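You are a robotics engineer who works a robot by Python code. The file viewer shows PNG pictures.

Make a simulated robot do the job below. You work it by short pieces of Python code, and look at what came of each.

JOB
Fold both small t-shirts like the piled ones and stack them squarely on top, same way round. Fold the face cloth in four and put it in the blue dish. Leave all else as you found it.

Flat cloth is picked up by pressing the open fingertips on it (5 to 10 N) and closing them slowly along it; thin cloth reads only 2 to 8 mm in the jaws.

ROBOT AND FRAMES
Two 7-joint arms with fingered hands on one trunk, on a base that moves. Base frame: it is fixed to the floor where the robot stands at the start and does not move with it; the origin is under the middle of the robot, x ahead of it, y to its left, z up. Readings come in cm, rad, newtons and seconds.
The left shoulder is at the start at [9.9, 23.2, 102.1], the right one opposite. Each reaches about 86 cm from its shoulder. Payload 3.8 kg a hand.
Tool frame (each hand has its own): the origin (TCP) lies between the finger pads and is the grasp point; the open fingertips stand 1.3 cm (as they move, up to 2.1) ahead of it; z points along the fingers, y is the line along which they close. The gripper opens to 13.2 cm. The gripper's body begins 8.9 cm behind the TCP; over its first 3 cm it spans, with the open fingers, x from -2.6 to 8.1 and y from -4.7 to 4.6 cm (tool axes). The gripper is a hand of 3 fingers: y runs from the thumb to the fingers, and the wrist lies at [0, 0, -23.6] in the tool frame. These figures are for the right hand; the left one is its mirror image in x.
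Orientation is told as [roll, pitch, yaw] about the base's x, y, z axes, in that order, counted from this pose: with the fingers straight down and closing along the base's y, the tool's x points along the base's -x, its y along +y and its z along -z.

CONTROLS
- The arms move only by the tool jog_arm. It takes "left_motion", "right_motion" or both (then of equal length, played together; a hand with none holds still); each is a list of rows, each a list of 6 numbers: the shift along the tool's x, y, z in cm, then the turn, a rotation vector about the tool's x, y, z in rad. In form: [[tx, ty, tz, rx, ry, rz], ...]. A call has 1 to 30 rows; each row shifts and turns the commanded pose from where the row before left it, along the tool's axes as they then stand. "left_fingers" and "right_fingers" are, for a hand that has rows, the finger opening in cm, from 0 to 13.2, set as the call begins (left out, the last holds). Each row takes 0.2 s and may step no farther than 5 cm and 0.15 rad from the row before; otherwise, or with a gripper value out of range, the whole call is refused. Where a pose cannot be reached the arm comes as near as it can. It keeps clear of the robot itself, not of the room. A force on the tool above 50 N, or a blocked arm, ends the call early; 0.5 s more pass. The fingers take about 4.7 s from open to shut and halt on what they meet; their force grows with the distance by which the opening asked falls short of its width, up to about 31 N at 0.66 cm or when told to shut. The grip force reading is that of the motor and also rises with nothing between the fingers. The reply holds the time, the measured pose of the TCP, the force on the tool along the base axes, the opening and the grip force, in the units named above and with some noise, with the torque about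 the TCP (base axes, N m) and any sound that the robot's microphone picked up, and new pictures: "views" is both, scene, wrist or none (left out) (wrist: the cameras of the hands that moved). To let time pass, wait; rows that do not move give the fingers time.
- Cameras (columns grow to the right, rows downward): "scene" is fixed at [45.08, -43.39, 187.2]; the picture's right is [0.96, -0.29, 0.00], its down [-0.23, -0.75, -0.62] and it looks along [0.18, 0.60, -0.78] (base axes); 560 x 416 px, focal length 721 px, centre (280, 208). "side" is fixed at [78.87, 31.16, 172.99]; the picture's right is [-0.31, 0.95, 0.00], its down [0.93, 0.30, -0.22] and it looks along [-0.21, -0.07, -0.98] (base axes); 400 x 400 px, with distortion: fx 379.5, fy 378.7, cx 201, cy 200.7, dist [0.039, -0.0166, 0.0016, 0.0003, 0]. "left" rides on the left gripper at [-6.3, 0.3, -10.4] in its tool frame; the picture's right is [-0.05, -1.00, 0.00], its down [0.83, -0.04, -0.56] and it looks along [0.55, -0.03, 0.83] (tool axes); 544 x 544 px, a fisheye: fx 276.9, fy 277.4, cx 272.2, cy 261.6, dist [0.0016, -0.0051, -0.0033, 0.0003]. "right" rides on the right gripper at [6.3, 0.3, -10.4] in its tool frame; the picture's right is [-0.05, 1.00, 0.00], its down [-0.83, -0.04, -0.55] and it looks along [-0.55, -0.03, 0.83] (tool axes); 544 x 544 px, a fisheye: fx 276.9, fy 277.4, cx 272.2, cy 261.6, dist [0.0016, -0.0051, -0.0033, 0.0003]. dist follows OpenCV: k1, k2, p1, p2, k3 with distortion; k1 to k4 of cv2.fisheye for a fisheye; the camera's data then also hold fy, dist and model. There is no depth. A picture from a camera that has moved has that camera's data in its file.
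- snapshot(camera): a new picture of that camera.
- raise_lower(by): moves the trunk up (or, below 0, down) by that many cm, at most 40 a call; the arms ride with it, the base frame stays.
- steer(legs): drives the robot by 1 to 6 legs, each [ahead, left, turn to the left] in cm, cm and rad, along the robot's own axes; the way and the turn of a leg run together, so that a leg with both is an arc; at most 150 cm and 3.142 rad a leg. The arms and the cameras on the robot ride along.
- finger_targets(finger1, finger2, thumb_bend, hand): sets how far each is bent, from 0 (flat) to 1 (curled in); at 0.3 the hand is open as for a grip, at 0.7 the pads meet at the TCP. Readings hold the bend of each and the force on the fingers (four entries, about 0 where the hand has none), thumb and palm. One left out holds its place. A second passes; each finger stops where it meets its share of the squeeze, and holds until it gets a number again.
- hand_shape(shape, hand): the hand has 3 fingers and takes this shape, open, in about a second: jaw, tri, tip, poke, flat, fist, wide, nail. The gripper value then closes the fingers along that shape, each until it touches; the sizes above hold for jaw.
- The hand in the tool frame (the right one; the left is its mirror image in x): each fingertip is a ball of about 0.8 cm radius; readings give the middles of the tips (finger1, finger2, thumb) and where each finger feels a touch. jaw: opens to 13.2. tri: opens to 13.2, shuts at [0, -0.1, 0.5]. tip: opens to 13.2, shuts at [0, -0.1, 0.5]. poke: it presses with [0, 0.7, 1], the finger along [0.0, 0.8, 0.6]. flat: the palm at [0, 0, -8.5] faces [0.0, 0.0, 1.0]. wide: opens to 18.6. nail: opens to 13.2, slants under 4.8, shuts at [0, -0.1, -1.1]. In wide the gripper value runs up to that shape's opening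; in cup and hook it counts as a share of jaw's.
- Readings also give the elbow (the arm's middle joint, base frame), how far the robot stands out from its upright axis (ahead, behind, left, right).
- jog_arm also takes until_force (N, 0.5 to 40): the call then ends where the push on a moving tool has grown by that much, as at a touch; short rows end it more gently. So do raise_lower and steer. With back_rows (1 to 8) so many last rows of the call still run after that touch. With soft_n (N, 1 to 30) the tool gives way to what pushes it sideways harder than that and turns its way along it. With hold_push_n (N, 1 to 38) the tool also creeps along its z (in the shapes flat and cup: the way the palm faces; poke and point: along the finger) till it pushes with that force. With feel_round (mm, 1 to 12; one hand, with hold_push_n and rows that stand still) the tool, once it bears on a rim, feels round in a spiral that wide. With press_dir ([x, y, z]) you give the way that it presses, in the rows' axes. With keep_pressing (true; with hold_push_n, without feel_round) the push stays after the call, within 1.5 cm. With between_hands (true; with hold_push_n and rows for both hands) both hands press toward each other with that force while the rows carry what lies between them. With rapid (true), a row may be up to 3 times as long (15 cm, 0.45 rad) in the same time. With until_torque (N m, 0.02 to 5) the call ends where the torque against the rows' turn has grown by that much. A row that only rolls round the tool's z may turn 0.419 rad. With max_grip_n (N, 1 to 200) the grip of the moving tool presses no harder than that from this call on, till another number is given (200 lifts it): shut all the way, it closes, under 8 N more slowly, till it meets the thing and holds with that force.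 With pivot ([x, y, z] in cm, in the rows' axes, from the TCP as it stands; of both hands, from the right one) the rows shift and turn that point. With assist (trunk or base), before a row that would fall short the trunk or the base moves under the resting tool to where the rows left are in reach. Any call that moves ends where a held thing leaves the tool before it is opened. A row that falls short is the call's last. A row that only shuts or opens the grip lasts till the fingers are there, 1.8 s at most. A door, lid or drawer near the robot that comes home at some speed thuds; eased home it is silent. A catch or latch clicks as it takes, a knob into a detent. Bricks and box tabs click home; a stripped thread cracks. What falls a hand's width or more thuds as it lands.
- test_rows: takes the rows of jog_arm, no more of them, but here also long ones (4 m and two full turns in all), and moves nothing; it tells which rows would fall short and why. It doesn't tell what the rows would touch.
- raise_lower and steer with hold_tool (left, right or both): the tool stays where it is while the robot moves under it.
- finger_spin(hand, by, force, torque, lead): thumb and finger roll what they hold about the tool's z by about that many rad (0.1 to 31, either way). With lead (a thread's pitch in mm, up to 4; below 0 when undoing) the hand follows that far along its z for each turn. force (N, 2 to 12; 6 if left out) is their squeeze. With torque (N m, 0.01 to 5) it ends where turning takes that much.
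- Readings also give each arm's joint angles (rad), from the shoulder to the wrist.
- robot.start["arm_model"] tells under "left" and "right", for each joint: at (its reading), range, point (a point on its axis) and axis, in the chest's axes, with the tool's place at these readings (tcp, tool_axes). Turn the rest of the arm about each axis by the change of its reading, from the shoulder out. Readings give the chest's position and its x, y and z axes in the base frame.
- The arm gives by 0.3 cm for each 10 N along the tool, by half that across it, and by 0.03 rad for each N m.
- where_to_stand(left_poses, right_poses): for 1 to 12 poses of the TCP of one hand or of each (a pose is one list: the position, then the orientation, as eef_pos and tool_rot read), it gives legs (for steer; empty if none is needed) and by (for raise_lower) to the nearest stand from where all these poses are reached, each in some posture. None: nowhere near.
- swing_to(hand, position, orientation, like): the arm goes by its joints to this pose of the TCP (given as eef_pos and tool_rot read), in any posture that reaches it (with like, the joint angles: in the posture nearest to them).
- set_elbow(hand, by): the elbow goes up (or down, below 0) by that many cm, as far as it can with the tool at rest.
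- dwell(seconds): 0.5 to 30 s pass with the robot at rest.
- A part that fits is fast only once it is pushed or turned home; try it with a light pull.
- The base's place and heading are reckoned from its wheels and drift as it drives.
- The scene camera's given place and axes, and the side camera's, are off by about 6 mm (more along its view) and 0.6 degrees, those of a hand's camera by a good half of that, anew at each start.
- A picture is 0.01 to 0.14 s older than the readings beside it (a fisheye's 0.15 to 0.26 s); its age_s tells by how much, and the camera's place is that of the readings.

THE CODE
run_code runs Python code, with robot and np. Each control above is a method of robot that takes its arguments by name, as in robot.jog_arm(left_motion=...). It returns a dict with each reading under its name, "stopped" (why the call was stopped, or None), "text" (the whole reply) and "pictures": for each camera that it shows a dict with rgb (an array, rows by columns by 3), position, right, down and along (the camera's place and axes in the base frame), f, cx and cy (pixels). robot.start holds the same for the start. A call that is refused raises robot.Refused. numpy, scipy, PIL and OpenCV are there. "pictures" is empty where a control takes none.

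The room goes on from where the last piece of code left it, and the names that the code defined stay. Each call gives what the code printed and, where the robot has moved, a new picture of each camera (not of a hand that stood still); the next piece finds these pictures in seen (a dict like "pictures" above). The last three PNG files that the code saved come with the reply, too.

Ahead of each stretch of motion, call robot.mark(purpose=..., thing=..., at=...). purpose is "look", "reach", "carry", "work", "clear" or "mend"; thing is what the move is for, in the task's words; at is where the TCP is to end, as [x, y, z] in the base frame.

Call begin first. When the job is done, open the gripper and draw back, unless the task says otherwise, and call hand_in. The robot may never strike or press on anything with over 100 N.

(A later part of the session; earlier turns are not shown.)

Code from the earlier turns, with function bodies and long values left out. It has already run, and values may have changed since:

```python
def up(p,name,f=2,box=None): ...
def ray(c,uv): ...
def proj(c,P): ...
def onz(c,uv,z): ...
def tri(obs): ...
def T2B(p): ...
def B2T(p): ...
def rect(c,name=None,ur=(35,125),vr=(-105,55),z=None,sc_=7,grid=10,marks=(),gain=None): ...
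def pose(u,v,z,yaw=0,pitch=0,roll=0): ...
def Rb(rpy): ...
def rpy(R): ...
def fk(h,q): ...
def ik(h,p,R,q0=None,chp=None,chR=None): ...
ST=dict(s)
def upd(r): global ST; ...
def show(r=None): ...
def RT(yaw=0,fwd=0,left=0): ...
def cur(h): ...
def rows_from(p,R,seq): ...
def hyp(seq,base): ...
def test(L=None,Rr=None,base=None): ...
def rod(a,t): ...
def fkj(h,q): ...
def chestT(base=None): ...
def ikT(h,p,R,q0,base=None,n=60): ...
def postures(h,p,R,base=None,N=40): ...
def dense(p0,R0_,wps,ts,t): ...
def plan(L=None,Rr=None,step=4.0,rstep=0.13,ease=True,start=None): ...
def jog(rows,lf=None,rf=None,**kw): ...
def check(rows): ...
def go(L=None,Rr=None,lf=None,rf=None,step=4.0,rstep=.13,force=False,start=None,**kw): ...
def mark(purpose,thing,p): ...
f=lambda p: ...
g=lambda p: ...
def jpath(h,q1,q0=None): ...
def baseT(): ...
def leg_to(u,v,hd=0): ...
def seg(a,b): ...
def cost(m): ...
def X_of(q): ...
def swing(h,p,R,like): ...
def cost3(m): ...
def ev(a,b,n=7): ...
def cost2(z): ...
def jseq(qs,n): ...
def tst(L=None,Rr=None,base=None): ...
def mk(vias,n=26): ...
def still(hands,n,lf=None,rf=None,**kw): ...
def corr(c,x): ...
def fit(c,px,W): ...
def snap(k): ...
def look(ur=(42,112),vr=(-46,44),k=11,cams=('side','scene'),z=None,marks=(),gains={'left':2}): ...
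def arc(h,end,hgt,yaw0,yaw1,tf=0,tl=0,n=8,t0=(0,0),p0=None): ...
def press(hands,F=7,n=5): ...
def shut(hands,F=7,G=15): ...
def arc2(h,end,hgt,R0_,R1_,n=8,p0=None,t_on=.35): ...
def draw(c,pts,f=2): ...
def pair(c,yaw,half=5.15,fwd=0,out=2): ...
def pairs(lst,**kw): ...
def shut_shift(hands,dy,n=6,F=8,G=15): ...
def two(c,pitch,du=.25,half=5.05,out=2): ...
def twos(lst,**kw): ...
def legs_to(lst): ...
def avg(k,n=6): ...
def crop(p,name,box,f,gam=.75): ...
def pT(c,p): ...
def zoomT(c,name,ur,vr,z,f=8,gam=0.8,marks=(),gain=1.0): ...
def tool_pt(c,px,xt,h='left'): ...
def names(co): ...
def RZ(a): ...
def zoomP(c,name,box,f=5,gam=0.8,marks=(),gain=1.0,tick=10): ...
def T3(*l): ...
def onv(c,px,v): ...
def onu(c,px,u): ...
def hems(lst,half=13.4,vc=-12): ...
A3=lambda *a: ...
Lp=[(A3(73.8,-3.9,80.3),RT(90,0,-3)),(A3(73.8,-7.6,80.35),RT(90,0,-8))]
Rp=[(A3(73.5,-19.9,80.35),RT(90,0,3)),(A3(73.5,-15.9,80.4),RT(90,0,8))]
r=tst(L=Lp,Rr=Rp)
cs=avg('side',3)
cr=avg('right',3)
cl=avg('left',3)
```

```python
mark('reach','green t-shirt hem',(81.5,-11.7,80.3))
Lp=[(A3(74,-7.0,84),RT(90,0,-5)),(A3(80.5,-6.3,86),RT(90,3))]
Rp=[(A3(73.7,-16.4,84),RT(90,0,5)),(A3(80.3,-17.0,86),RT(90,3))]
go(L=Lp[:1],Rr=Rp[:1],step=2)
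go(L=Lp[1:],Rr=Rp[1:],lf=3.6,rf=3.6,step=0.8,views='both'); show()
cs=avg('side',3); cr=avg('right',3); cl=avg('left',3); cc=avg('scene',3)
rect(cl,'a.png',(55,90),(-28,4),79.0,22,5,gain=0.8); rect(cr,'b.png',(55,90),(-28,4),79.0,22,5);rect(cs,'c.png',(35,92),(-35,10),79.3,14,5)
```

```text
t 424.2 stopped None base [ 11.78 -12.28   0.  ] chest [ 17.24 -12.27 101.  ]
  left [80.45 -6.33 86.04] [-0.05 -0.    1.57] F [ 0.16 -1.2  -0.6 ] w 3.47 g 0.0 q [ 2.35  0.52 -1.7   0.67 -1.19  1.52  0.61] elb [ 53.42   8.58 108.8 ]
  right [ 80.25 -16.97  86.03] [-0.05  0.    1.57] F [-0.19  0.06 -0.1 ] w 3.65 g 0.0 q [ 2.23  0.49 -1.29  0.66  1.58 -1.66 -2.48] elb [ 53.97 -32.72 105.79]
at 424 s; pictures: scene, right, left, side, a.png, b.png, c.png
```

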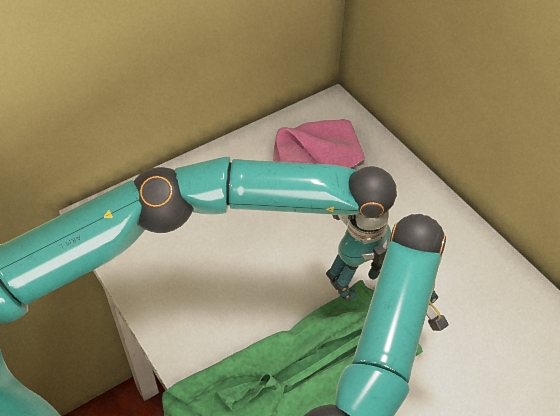

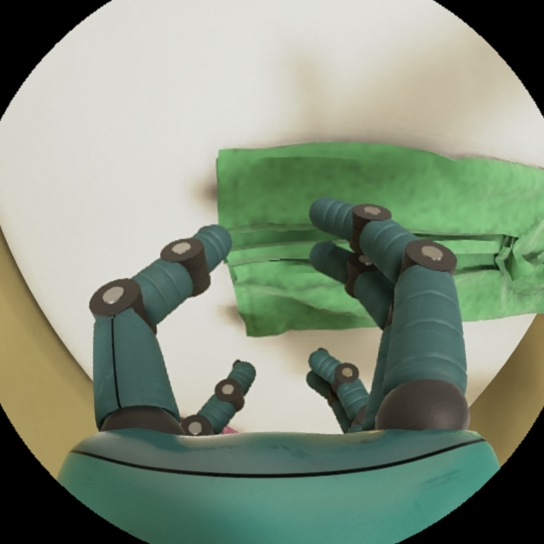

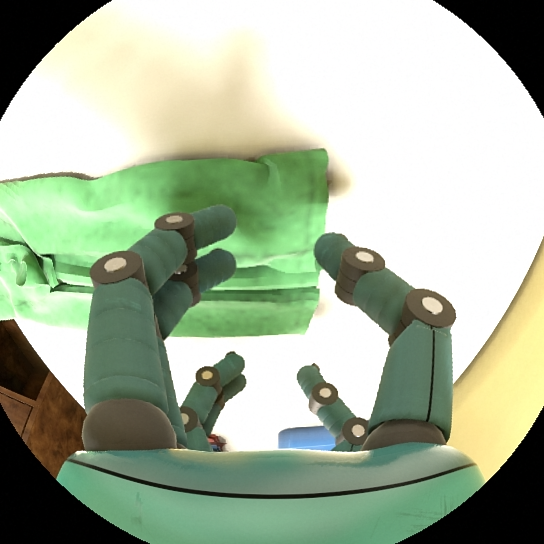

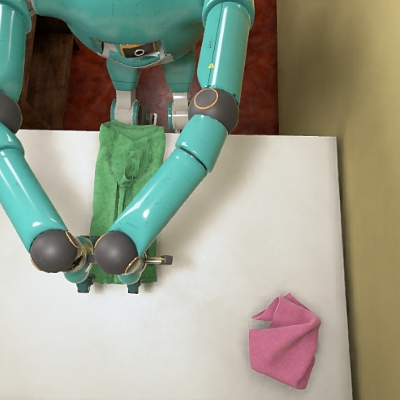

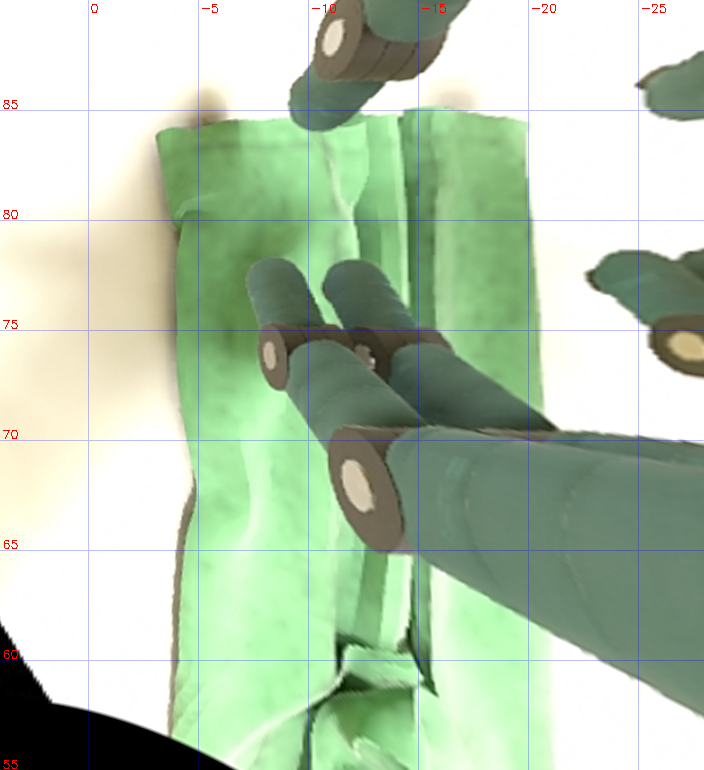

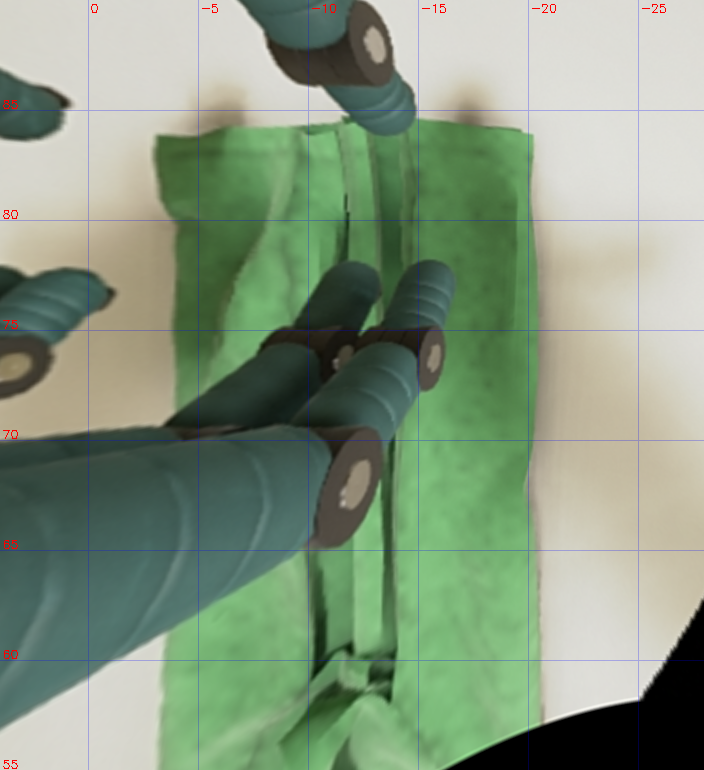

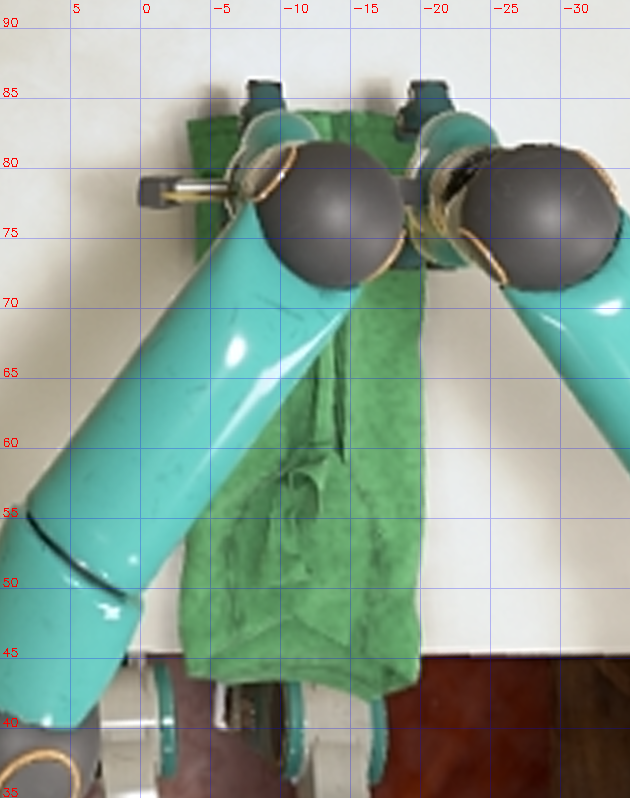

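```python
Lp=[(A3(82.0,-6.4,83),RT(90,3)),(A3(82.0,-6.4,80.5),RT(90,3))]
Rp=[(A3(82.0,-17.0,83),RT(90,3)),(A3(82.0,-17.0,80.5),RT(90,3))]
r=tst(L=Lp,Rr=Rp); print(r)
if all('every row' in x for x in r):
    go(L=Lp,Rr=Rp,step=2.6)
    press(['left','right'],7,4); show()
    shut_shift(['left','right'],1.6); show()
    cl=avg('left',2); cr=avg('right',2)
    zoomP(cl,'a.png',(150,100,430,380),f=2,gam=1.3,tick=40); zoomP(cr,'b.png',(130,100,410,380),f=2,gam=0.8,tick=40)
```

```text
['every row is in reach']
t 426.7 stopped None base [ 11.65 -12.25   0.  ] chest [ 17.11 -12.24 101.01]
  left [82.02 -6.4  80.15] [-0.05  0.    1.57] F [-0.77 -0.81  6.2 ] w 3.55 g 0.0 q [ 2.24  0.43 -1.7   0.51 -1.21  1.45  0.53] elb [ 53.81   6.38 104.58]
  right [ 82.06 -17.01  80.15] [-0.06  0.    1.57] F [-0.59 -0.24  6.8 ] w 3.66 g 0.1 q [ 2.16  0.38 -1.29  0.46  1.52 -1.56 -2.6 ] elb [ 53.89 -29.88 102.62]
left tips [[-1.18, 0.81, 0.47], [1.19, 0.77, 0.47], [0.0, -0.89, 0.51]] 0.0 14.8
right tips [[1.25, 0.6, 0.55], [-1.18, 0.59, 0.44], [-0.04, -0.82, 0.51]] 0.0 14.7
t 429.2 stopped None base [ 11.66 -12.27   0.  ] chest [ 17.12 -12.26 101.01]
  left [80.49 -6.41 79.98] [-0.06  0.    1.57] F [ 0.09 -1.8   8.  ] w 0.0 g 14.8 q [ 2.26  0.53 -1.71  0.75 -1.22  1.4   0.66] elb [ 53.93   9.56 105.99]
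  right [ 80.39 -16.96  80.03] [-0.06  0.    1.58] F [-0.67  0.2   7.3 ] w 0.0 g 14.7 q [ 2.12  0.49 -1.28  0.72  1.52 -1.57 -2.46] elb [ 54.36 -33.56 102.4 ]
at 429 s; pictures: scene, right, left, side, a.png, b.png
```

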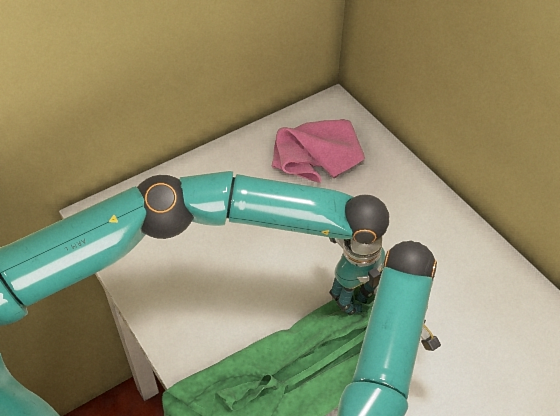

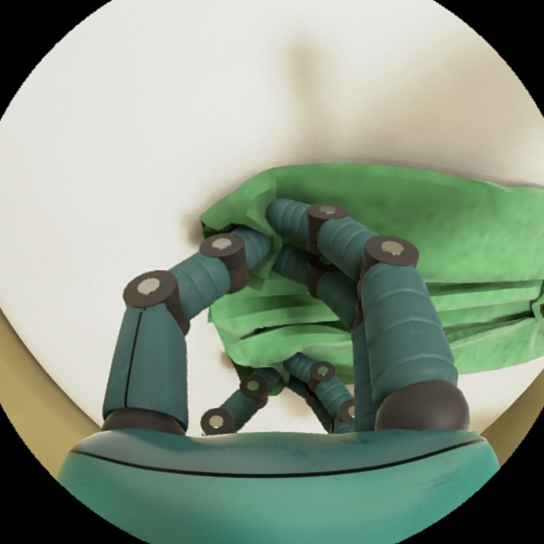

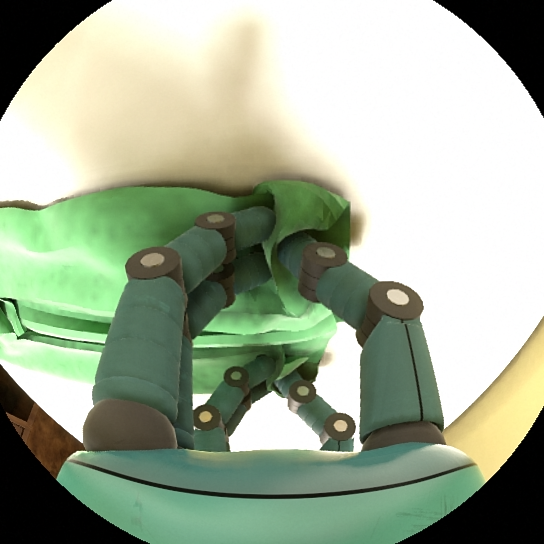

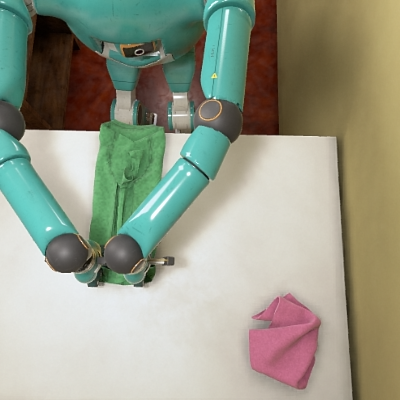

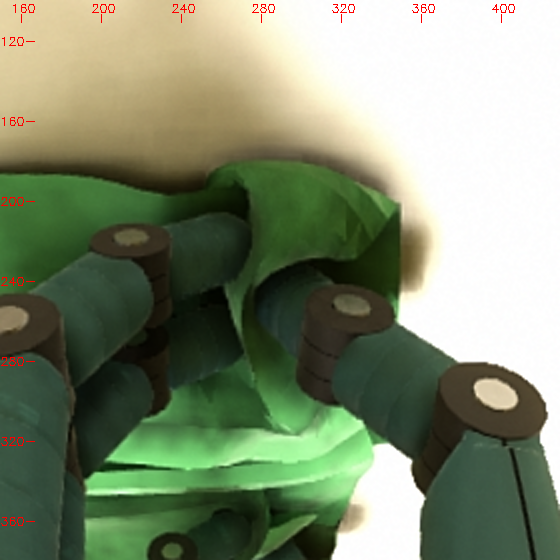

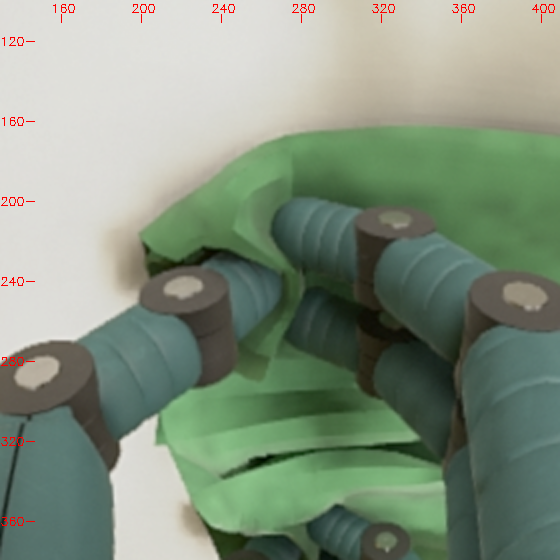

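```python
def tw(lst,vc=-11.7,half=5.3):
    L_=[];R_=[]
    for e in lst:
        u,z,fw=e[:3]
        L_.append((A3(u,vc+half,z),RT(90,fw,0))); R_.append((A3(u,vc-half,z),RT(90,fw,0)))
    return L_,R_
Lp,Rp=tw([(79,85,7),(73,91.5,17),(66,94.3,28),(62,94.5,35)])
r=tst(L=Lp,Rr=Rp); print(r)
mark('work','green t-shirt',(43.5,-11.7,82))
go(L=Lp[:2],Rr=Rp[:2],step=2.5,views='both'); show()
```

```text
['every row is in reach']
t 431.5 stopped None base [ 11.86 -12.28   0.  ] chest [ 17.32 -12.27 100.62]
  left [73.01 -6.44 91.14] [-0.29  0.    1.57] F [ 0.33 -1.67 -0.9 ] w 0.0 g 15.5 q [ 2.54  0.88 -1.72  1.51 -1.36  1.33  1.14] elb [ 50.04  18.6  115.82]
  right [ 73.21 -17.09  90.99] [-0.29 -0.    1.56] F [-0.13  0.25 -0.4 ] w 0.0 g 14.8 q [ 2.23  0.83 -1.23  1.49  1.48 -1.63 -1.98] elb [ 52.83 -43.13 107.9 ]
at 432 s; pictures: scene, right, left, side
```

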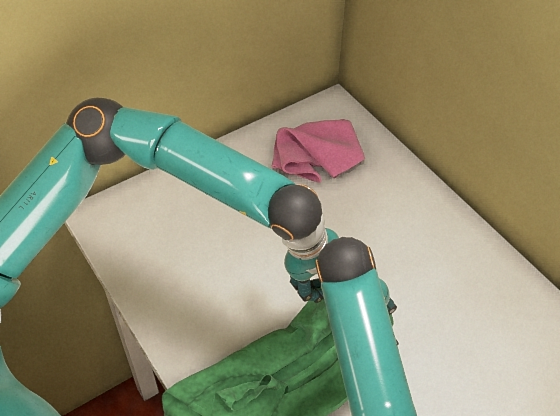

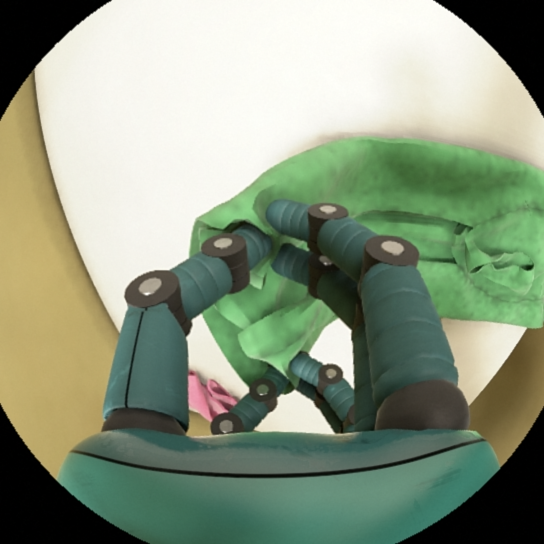

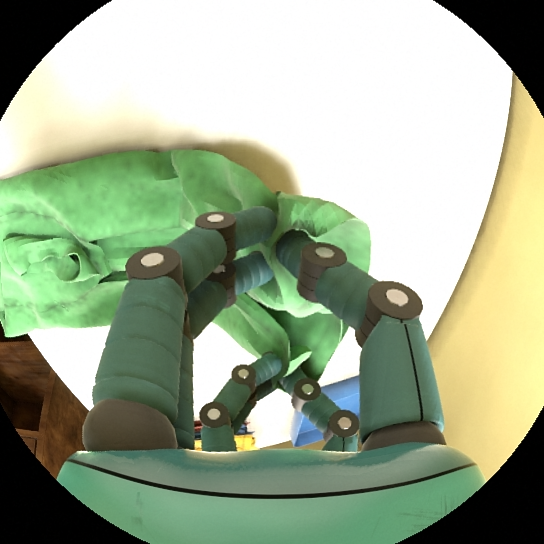

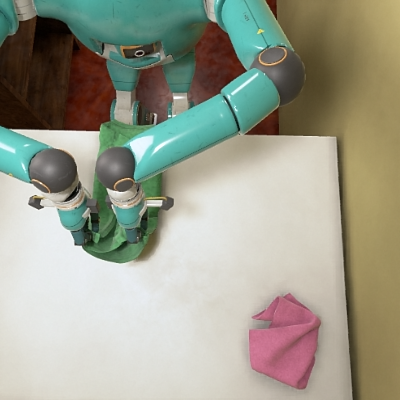

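```python
cs=avg('side',3); cr=avg('right',3); cl=avg('left',3); cc=avg('scene',3)
zoomP(cl,'a.png',(150,130,400,420),f=3,gam=1.4,tick=20); zoomP(cr,'b.png',(160,120,420,420),f=3,gam=0.8,tick=20)
zoomP(cs,'c.png',(65,175,180,275),f=8,gam=0.8)
```

```text
at 433 s; pictures: a.png, b.png, c.png
```

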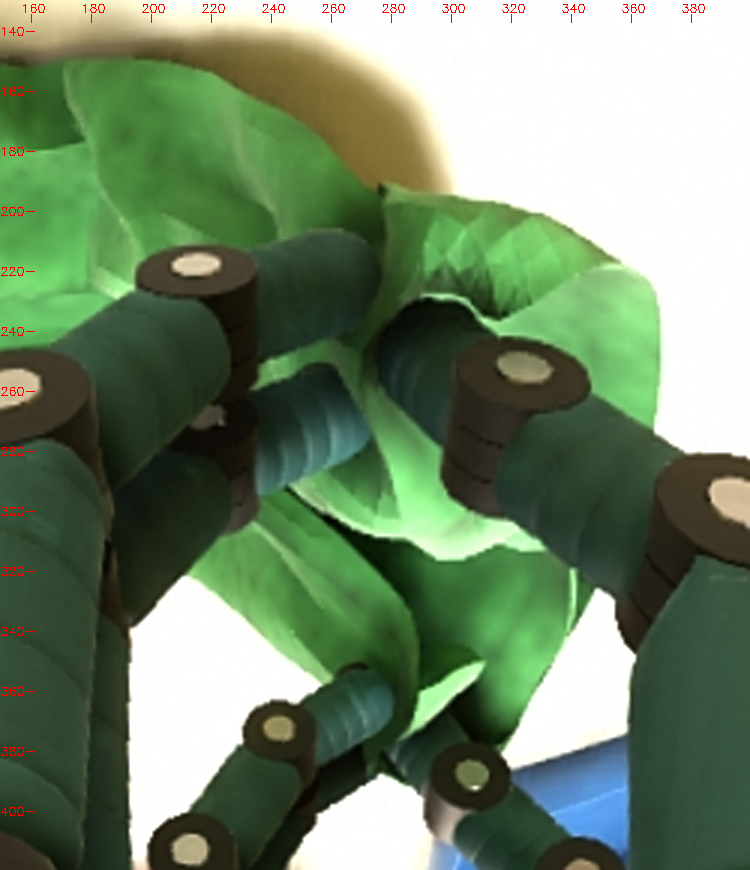

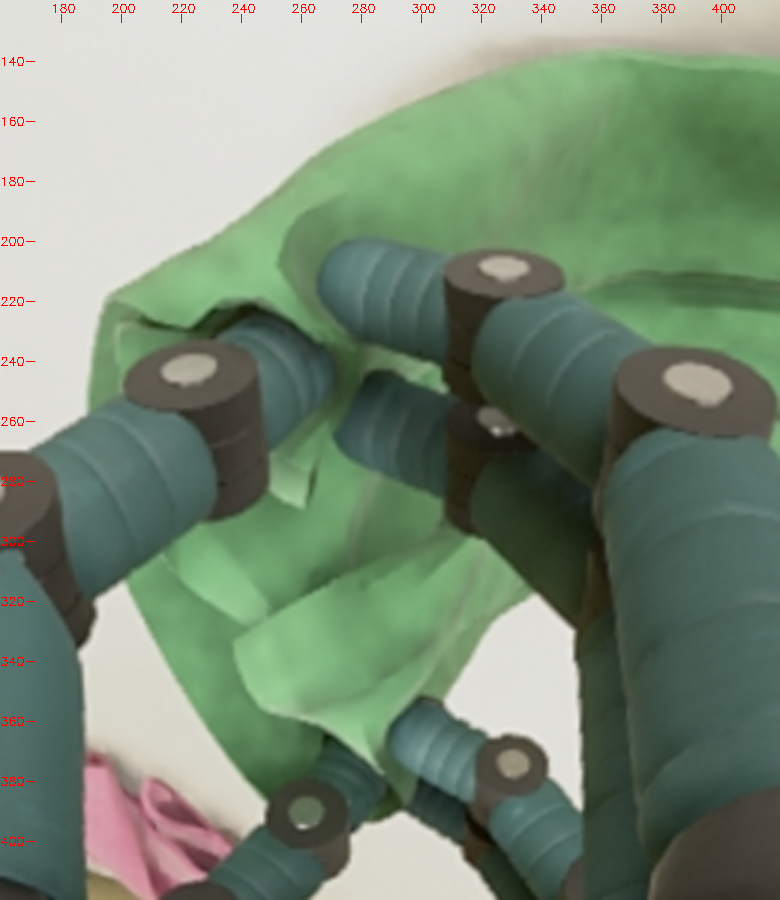

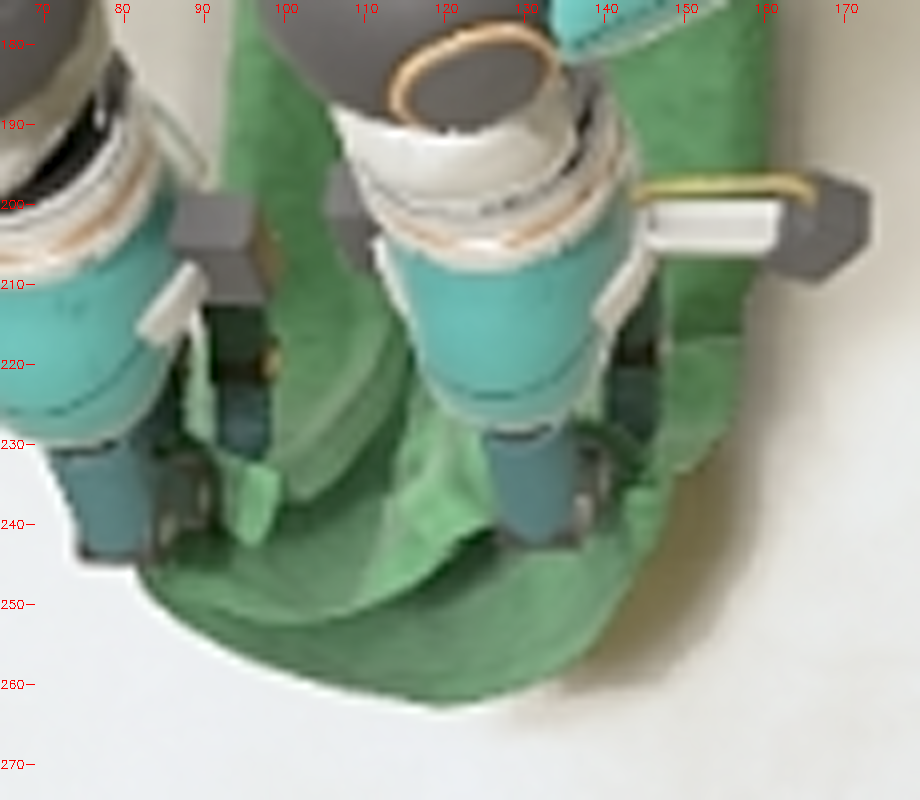

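```python
mark('mend','green t-shirt hem',(81.4,-11.7,80.3))
Lp,Rp=tw([(78,86,9),(80.3,81.3,4)])
go(L=Lp,Rr=Rp,step=2.5)
still(['left','right'],1,lf=3.0,rf=3.0)
Lp,Rp=tw([(83.6,81.4,11),(84.2,83.2,13),(82.5,85,8)])
r=tst(L=Lp,Rr=Rp); print(r)
go(L=Lp,Rr=Rp,step=1.8,views='both'); show()
cs=avg('side',3); cr=avg('right',3); cl=avg('left',3); cc=avg('scene',3)
rect(cl,'a.png',(55,90),(-28,4),79.0,22,5,gain=0.8); rect(cr,'b.png',(55,90),(-28,4),79.0,22,5);rect(cs,'c.png',(35,92),(-35,10),79.3,14,5)
```

```text
['every row is in reach']
t 437.7 stopped None base [ 11.87 -12.27   0.  ] chest [ 17.33 -12.26 100.62]
  left [82.54 -6.42 84.96] [-0.13  0.    1.56] F [ 0.23 -1.32 -0.5 ] w 3.12 g 0.0 q [ 2.33  0.53 -1.67  0.69 -1.26  1.44  0.63] elb [ 53.65   8.95 107.9 ]
  right [ 82.55 -16.97  85.04] [-0.14  0.    1.57] F [-0.04  0.22 -0.3 ] w 3.01 g 0.1 q [ 2.2   0.48 -1.23  0.66  1.47 -1.59 -2.49] elb [ 54.18 -32.66 104.6 ]
at 438 s; pictures: scene, right, left, side, a.png, b.png, c.png
```

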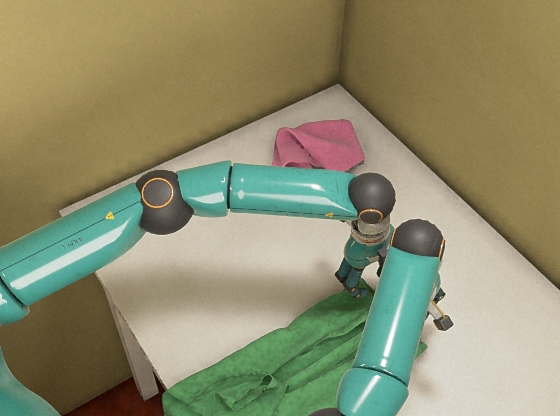

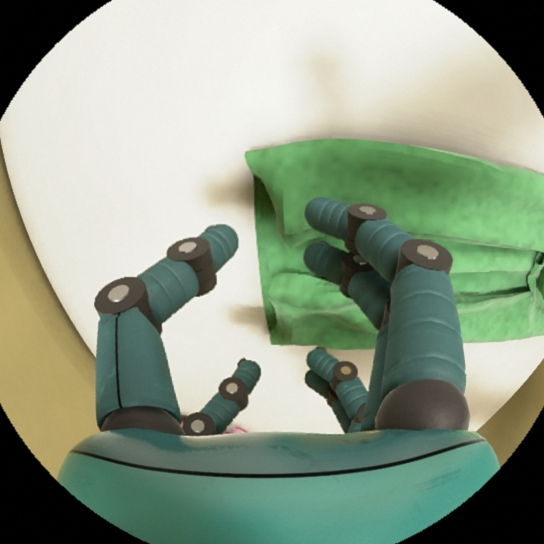

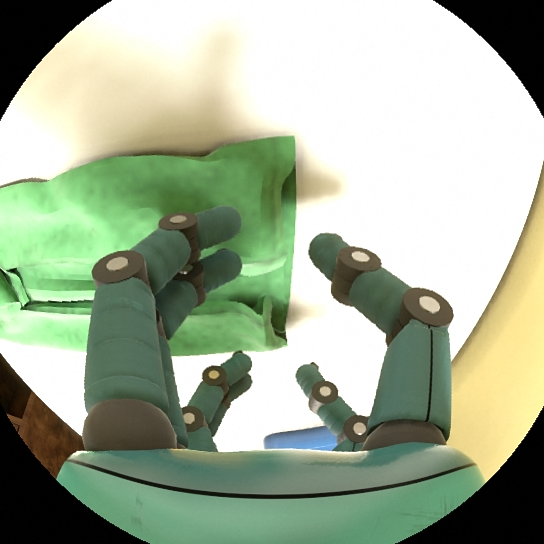

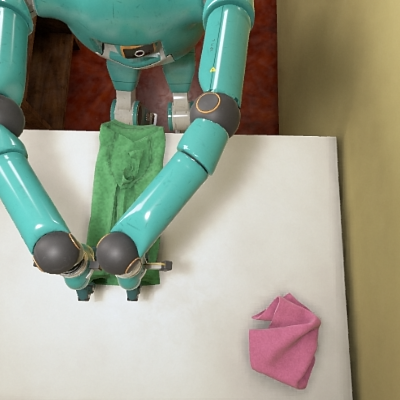

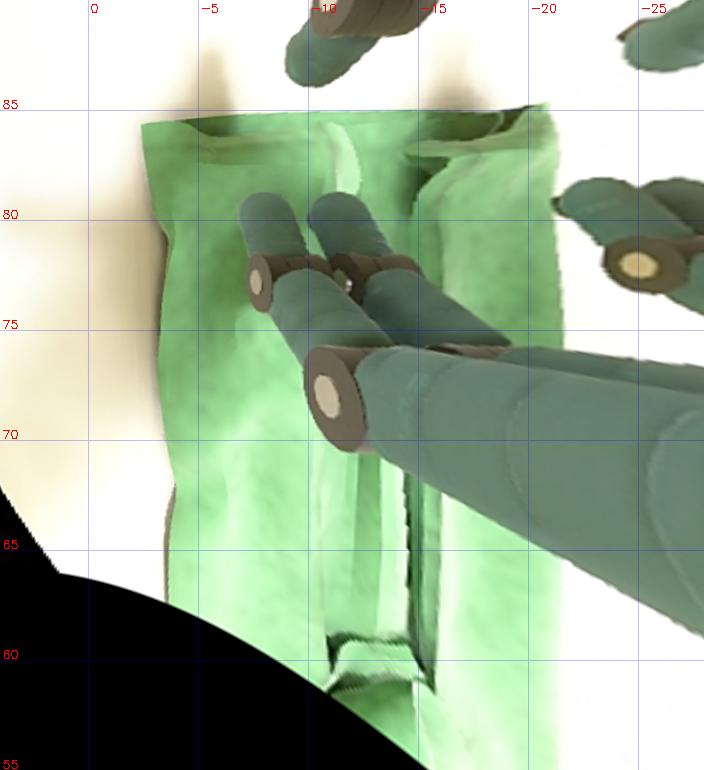

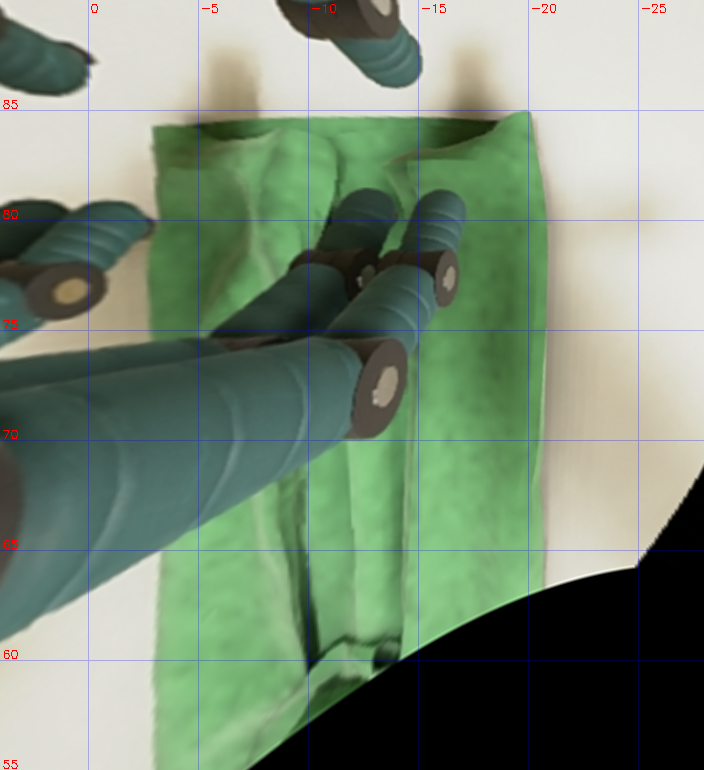

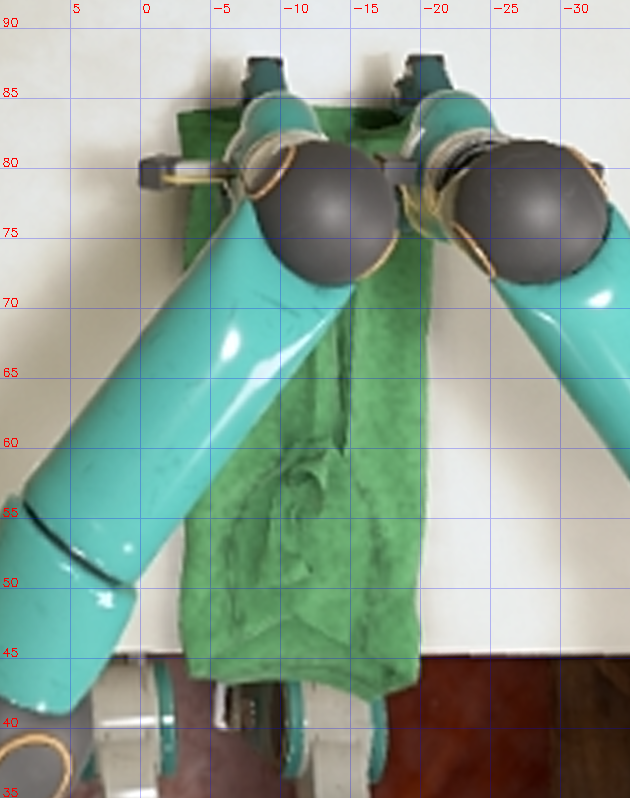

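```python
upd(robot.steer(legs=legs_to([(15.8,-12.2,0)]),hold_tool='both'))
Lp,Rp=tw([(81.6,82.6,-3),(81.5,80.4,-5)],vc=-11.75,half=5.35)
r=tst(L=Lp,Rr=Rp); print(r)
mark('reach','green t-shirt hem',(81.5,-11.7,80.2))
if all('every row' in x for x in r):
    go(L=Lp,Rr=Rp,step=2.4)
    press(['left','right'],8,4); show()
    print(ST['left_finger forces'],ST['right_finger forces'])
    cl=avg('left',2); cr=avg('right',2)
    zoomP(cl,'a.png',(150,100,430,380),f=2,gam=1.3,tick=40); zoomP(cr,'b.png',(130,100,410,380),f=2,gam=0.8,tick=40)
```

```text
['every row is in reach']
t 442.1 stopped None base [ 15.57 -12.21   0.  ] chest [ 21.03 -12.21 100.71]
  left [81.53 -6.43 80.  ] [0.08 0.   1.57] F [ 1.51 -0.87  9.  ] w 3.02 g 0.0 q [ 2.26  0.52 -1.7   0.7  -1.15  1.53  0.63] elb [ 57.95   9.   105.51]
  right [ 81.53 -17.06  80.01] [0.08 0.   1.57] F [ 0.02 -0.63  8.3 ] w 2.98 g 0.0 q [ 2.13  0.47 -1.25  0.67  1.58 -1.69 -2.48] elb [ 58.18 -32.93 102.  ]
[0.0, 0.0, 0.0, 0.0, 0.0, 0.1] [0.1, 0.1, 0.0, 0.0, 0.0, 0.0]
at 442 s; pictures: scene, right, left, side, a.png, b.png
```

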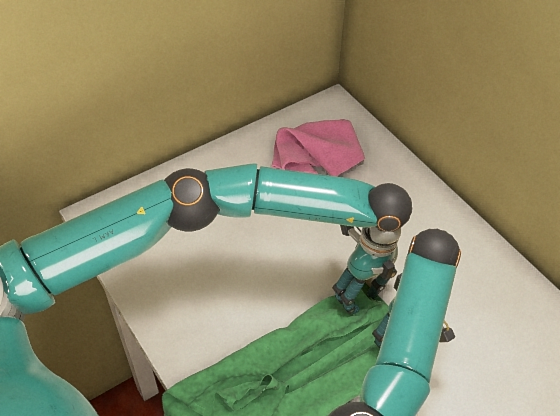

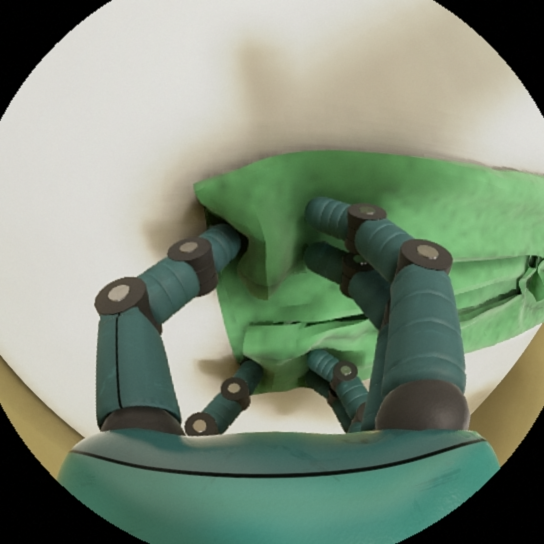

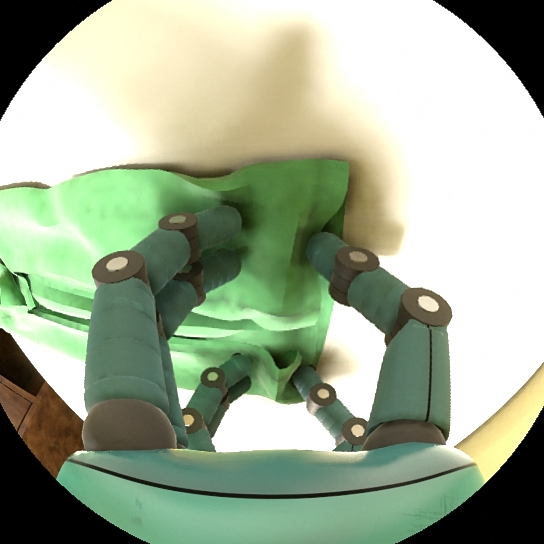

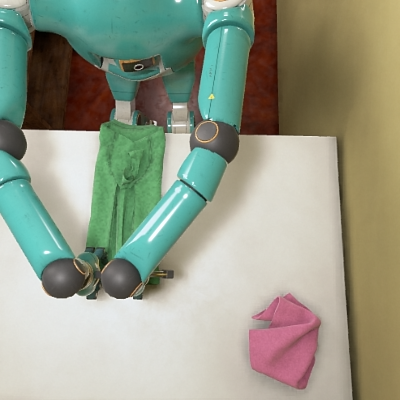

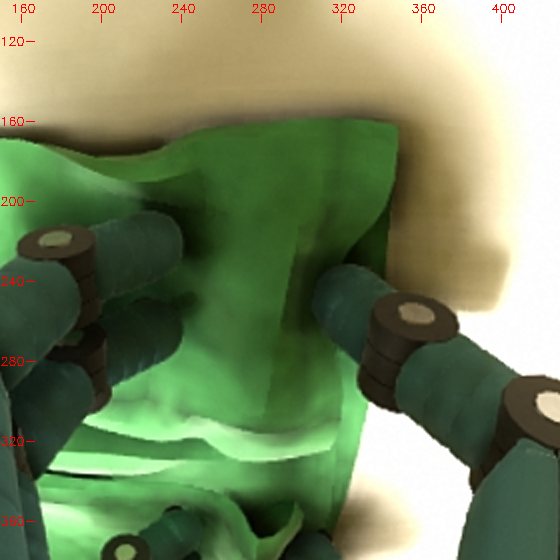

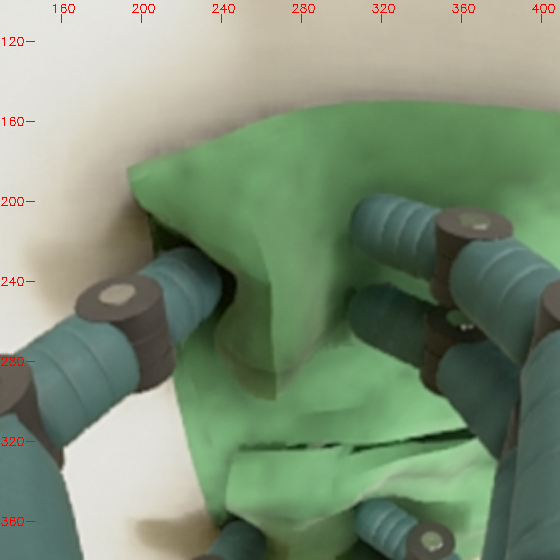

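```python
shut_shift(['left','right'],1.3,6,8,16); show()
cl=avg('left',2); cr=avg('right',2)
zoomP(cl,'a.png',(150,100,430,380),f=2,gam=1.3,tick=40); zoomP(cr,'b.png',(130,100,410,380),f=2,gam=0.8,tick=40)
mark('work','green t-shirt',(43.5,-11.7,82))
Lp,Rp=tw([(79,85,3),(73,91.5,17)],vc=-11.75,half=5.35)
go(L=Lp,Rr=Rp,step=2.5,views='both'); show()
cs=avg('side',3); zoomP(cs,'c.png',(65,175,180,275),f=8,gam=0.8)
```

```text
left tips [[-1.18, 0.71, 0.59], [1.18, 0.76, 0.47], [0.01, -1.33, 0.41]] 0.1 15.9
right tips [[1.17, 0.5, 0.52], [-1.21, 0.63, 0.65], [-0.02, -1.31, 0.55]] 0.0 15.9
t 444.0 stopped None base [ 15.59 -12.22   0.  ] chest [ 21.05 -12.22 100.71]
  left [80.09 -6.46 80.  ] [0.08 0.   1.57] F [-0.04 -1.87  7.1 ] w 0.1 g 15.9 q [ 2.27  0.58 -1.7   0.84 -1.15  1.5   0.7 ] elb [ 57.87  10.79 106.31]
  right [ 80.06 -17.01  80.08] [ 0.08 -0.    1.57] F [0.  0.  7.5] w 0.0 g 15.9 q [ 2.1   0.53 -1.24  0.82  1.58 -1.7  -2.4 ] elb [ 58.27 -35.04 101.79]
t 446.4 stopped None base [ 15.7 -12.2   0. ] chest [ 21.16 -12.2  100.7 ]
  left [73.06 -6.31 91.11] [-0.3   0.    1.57] F [ 0.25 -1.95 -0.7 ] w 0.13 g 16.0 q [ 2.57  0.94 -1.71  1.7  -1.38  1.32  1.26] elb [ 53.01  20.4  116.81]
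  right [ 73.05 -17.16  91.04] [-0.29  0.    1.56] F [ 0.65  0.43 -0.7 ] w 0.0 g 16.1 q [ 2.2   0.87 -1.17  1.67  1.48 -1.69 -1.85] elb [ 56.35 -44.6  107.51]
at 447 s; pictures: scene, right, left, side, a.png, b.png, c.png
```

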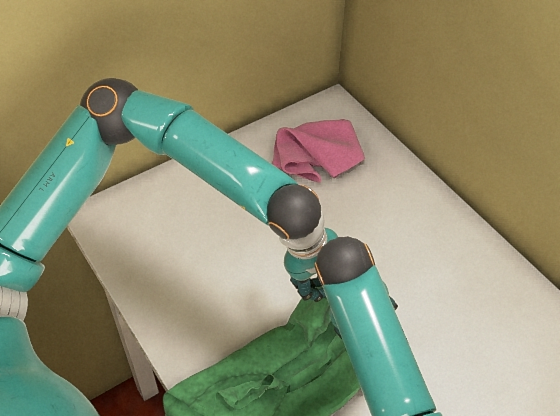

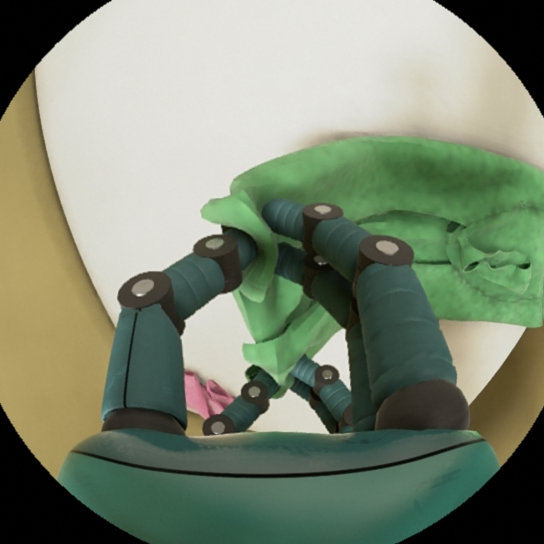

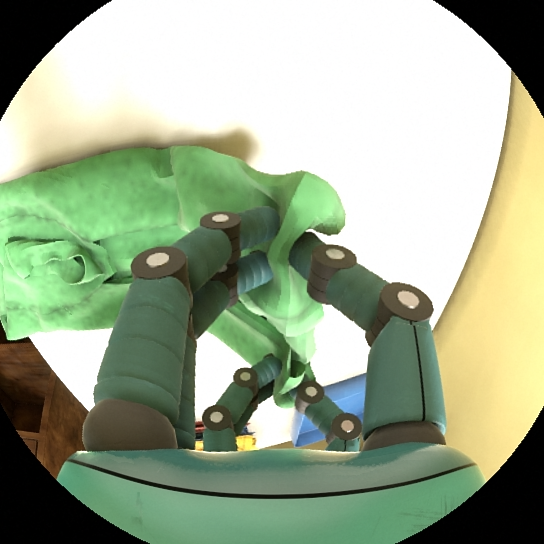

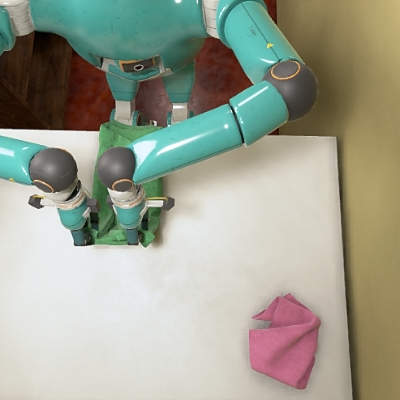

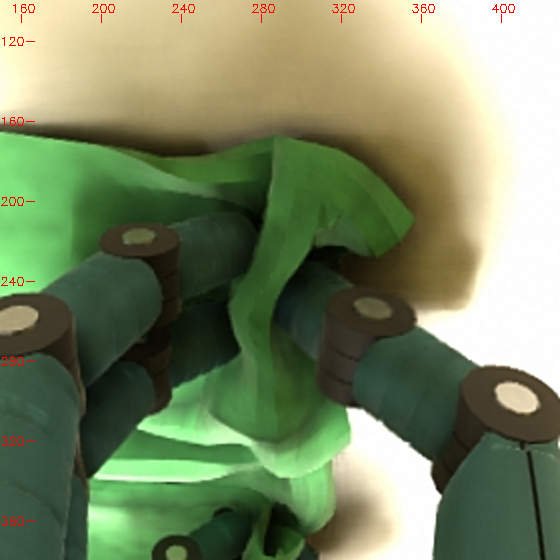

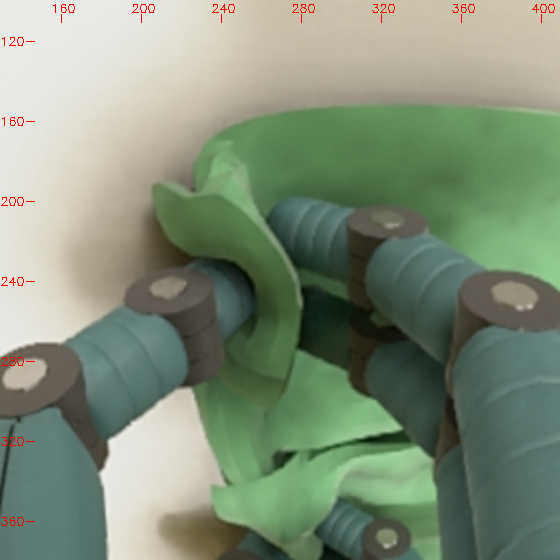

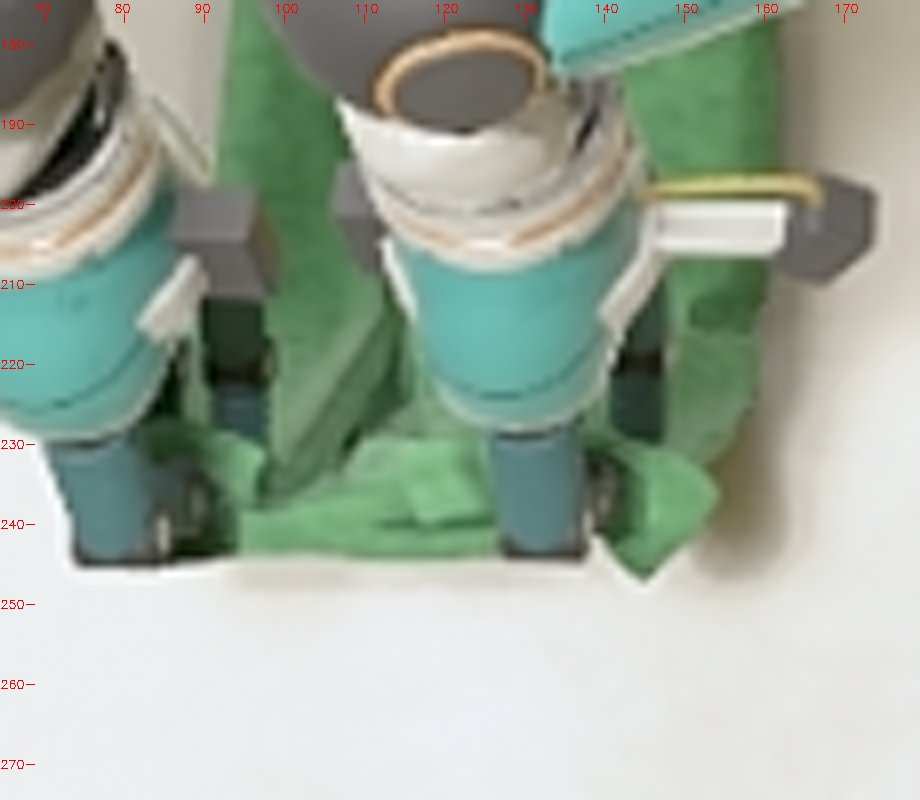

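```python
VC=-11.6
Lp,Rp=tw([(67,94.2,28),(63,94.5,35)],vc=VC,half=5.35)
go(L=Lp,Rr=Rp,step=2.5)
upd(robot.steer(legs=legs_to([(-10,-11.8,0)]),hold_tool='both')); show()
Lp,Rp=tw([(56,92.5,48),(49.5,87.5,60),(45.4,82.3,70)],vc=VC,half=5.35)
r=tst(L=Lp,Rr=Rp); print(r)
if all('every row' in x for x in r):
    go(L=Lp,Rr=Rp,step=2.3,views='both'); show()
cs=avg('side',3); cr=avg('right',3); cl=avg('left',3); cc=avg('scene',3)
rect(cs,'c.png',(32,72),(-30,8),80,20,5)
```

```text
t 457.6 stopped None base [ -9.82 -11.91  -0.  ] chest [ -4.36 -11.91 100.72]
  left [63.17 -6.36 94.45] [-0.61 -0.    1.57] F [ 0.44 -0.97 -1.  ] w 0.11 g 16.2 q [ 2.45  0.78 -1.63  1.25 -1.69  1.22  1.05] elb [ 30.18  16.3  113.29]
  right [ 63.17 -17.01  94.43] [-0.61 -0.01  1.58] F [-0.05  0.54 -0.5 ] w 0.0 g 15.6 q [ 2.25  0.75 -1.26  1.24  1.21 -1.41 -2.14] elb [ 31.62 -40.42 108.08]
['every row is in reach']
t 460.4 stopped None base [ -9.84 -11.9   -0.  ] chest [ -4.38 -11.9  100.71]
  left [45.39 -6.28 82.38] [-1.23  0.    1.57] F [ 0.75 -0.64 -1.4 ] w 0.13 g 15.4 q [ 2.29  0.75 -1.98  2.3  -2.81  1.74  2.28] elb [ 31.74  16.99 107.29]
  right [ 45.29 -16.87  82.4 ] [-1.22  0.    1.57] F [ 0.22  1.08 -0.3 ] w 0.0 g 16.5 q [ 1.97  0.81 -1.63  2.29  0.18 -1.83 -1.19] elb [ 31.32 -44.51  98.8 ]
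at 462 s; pictures: scene, right, left, side, c.png
```

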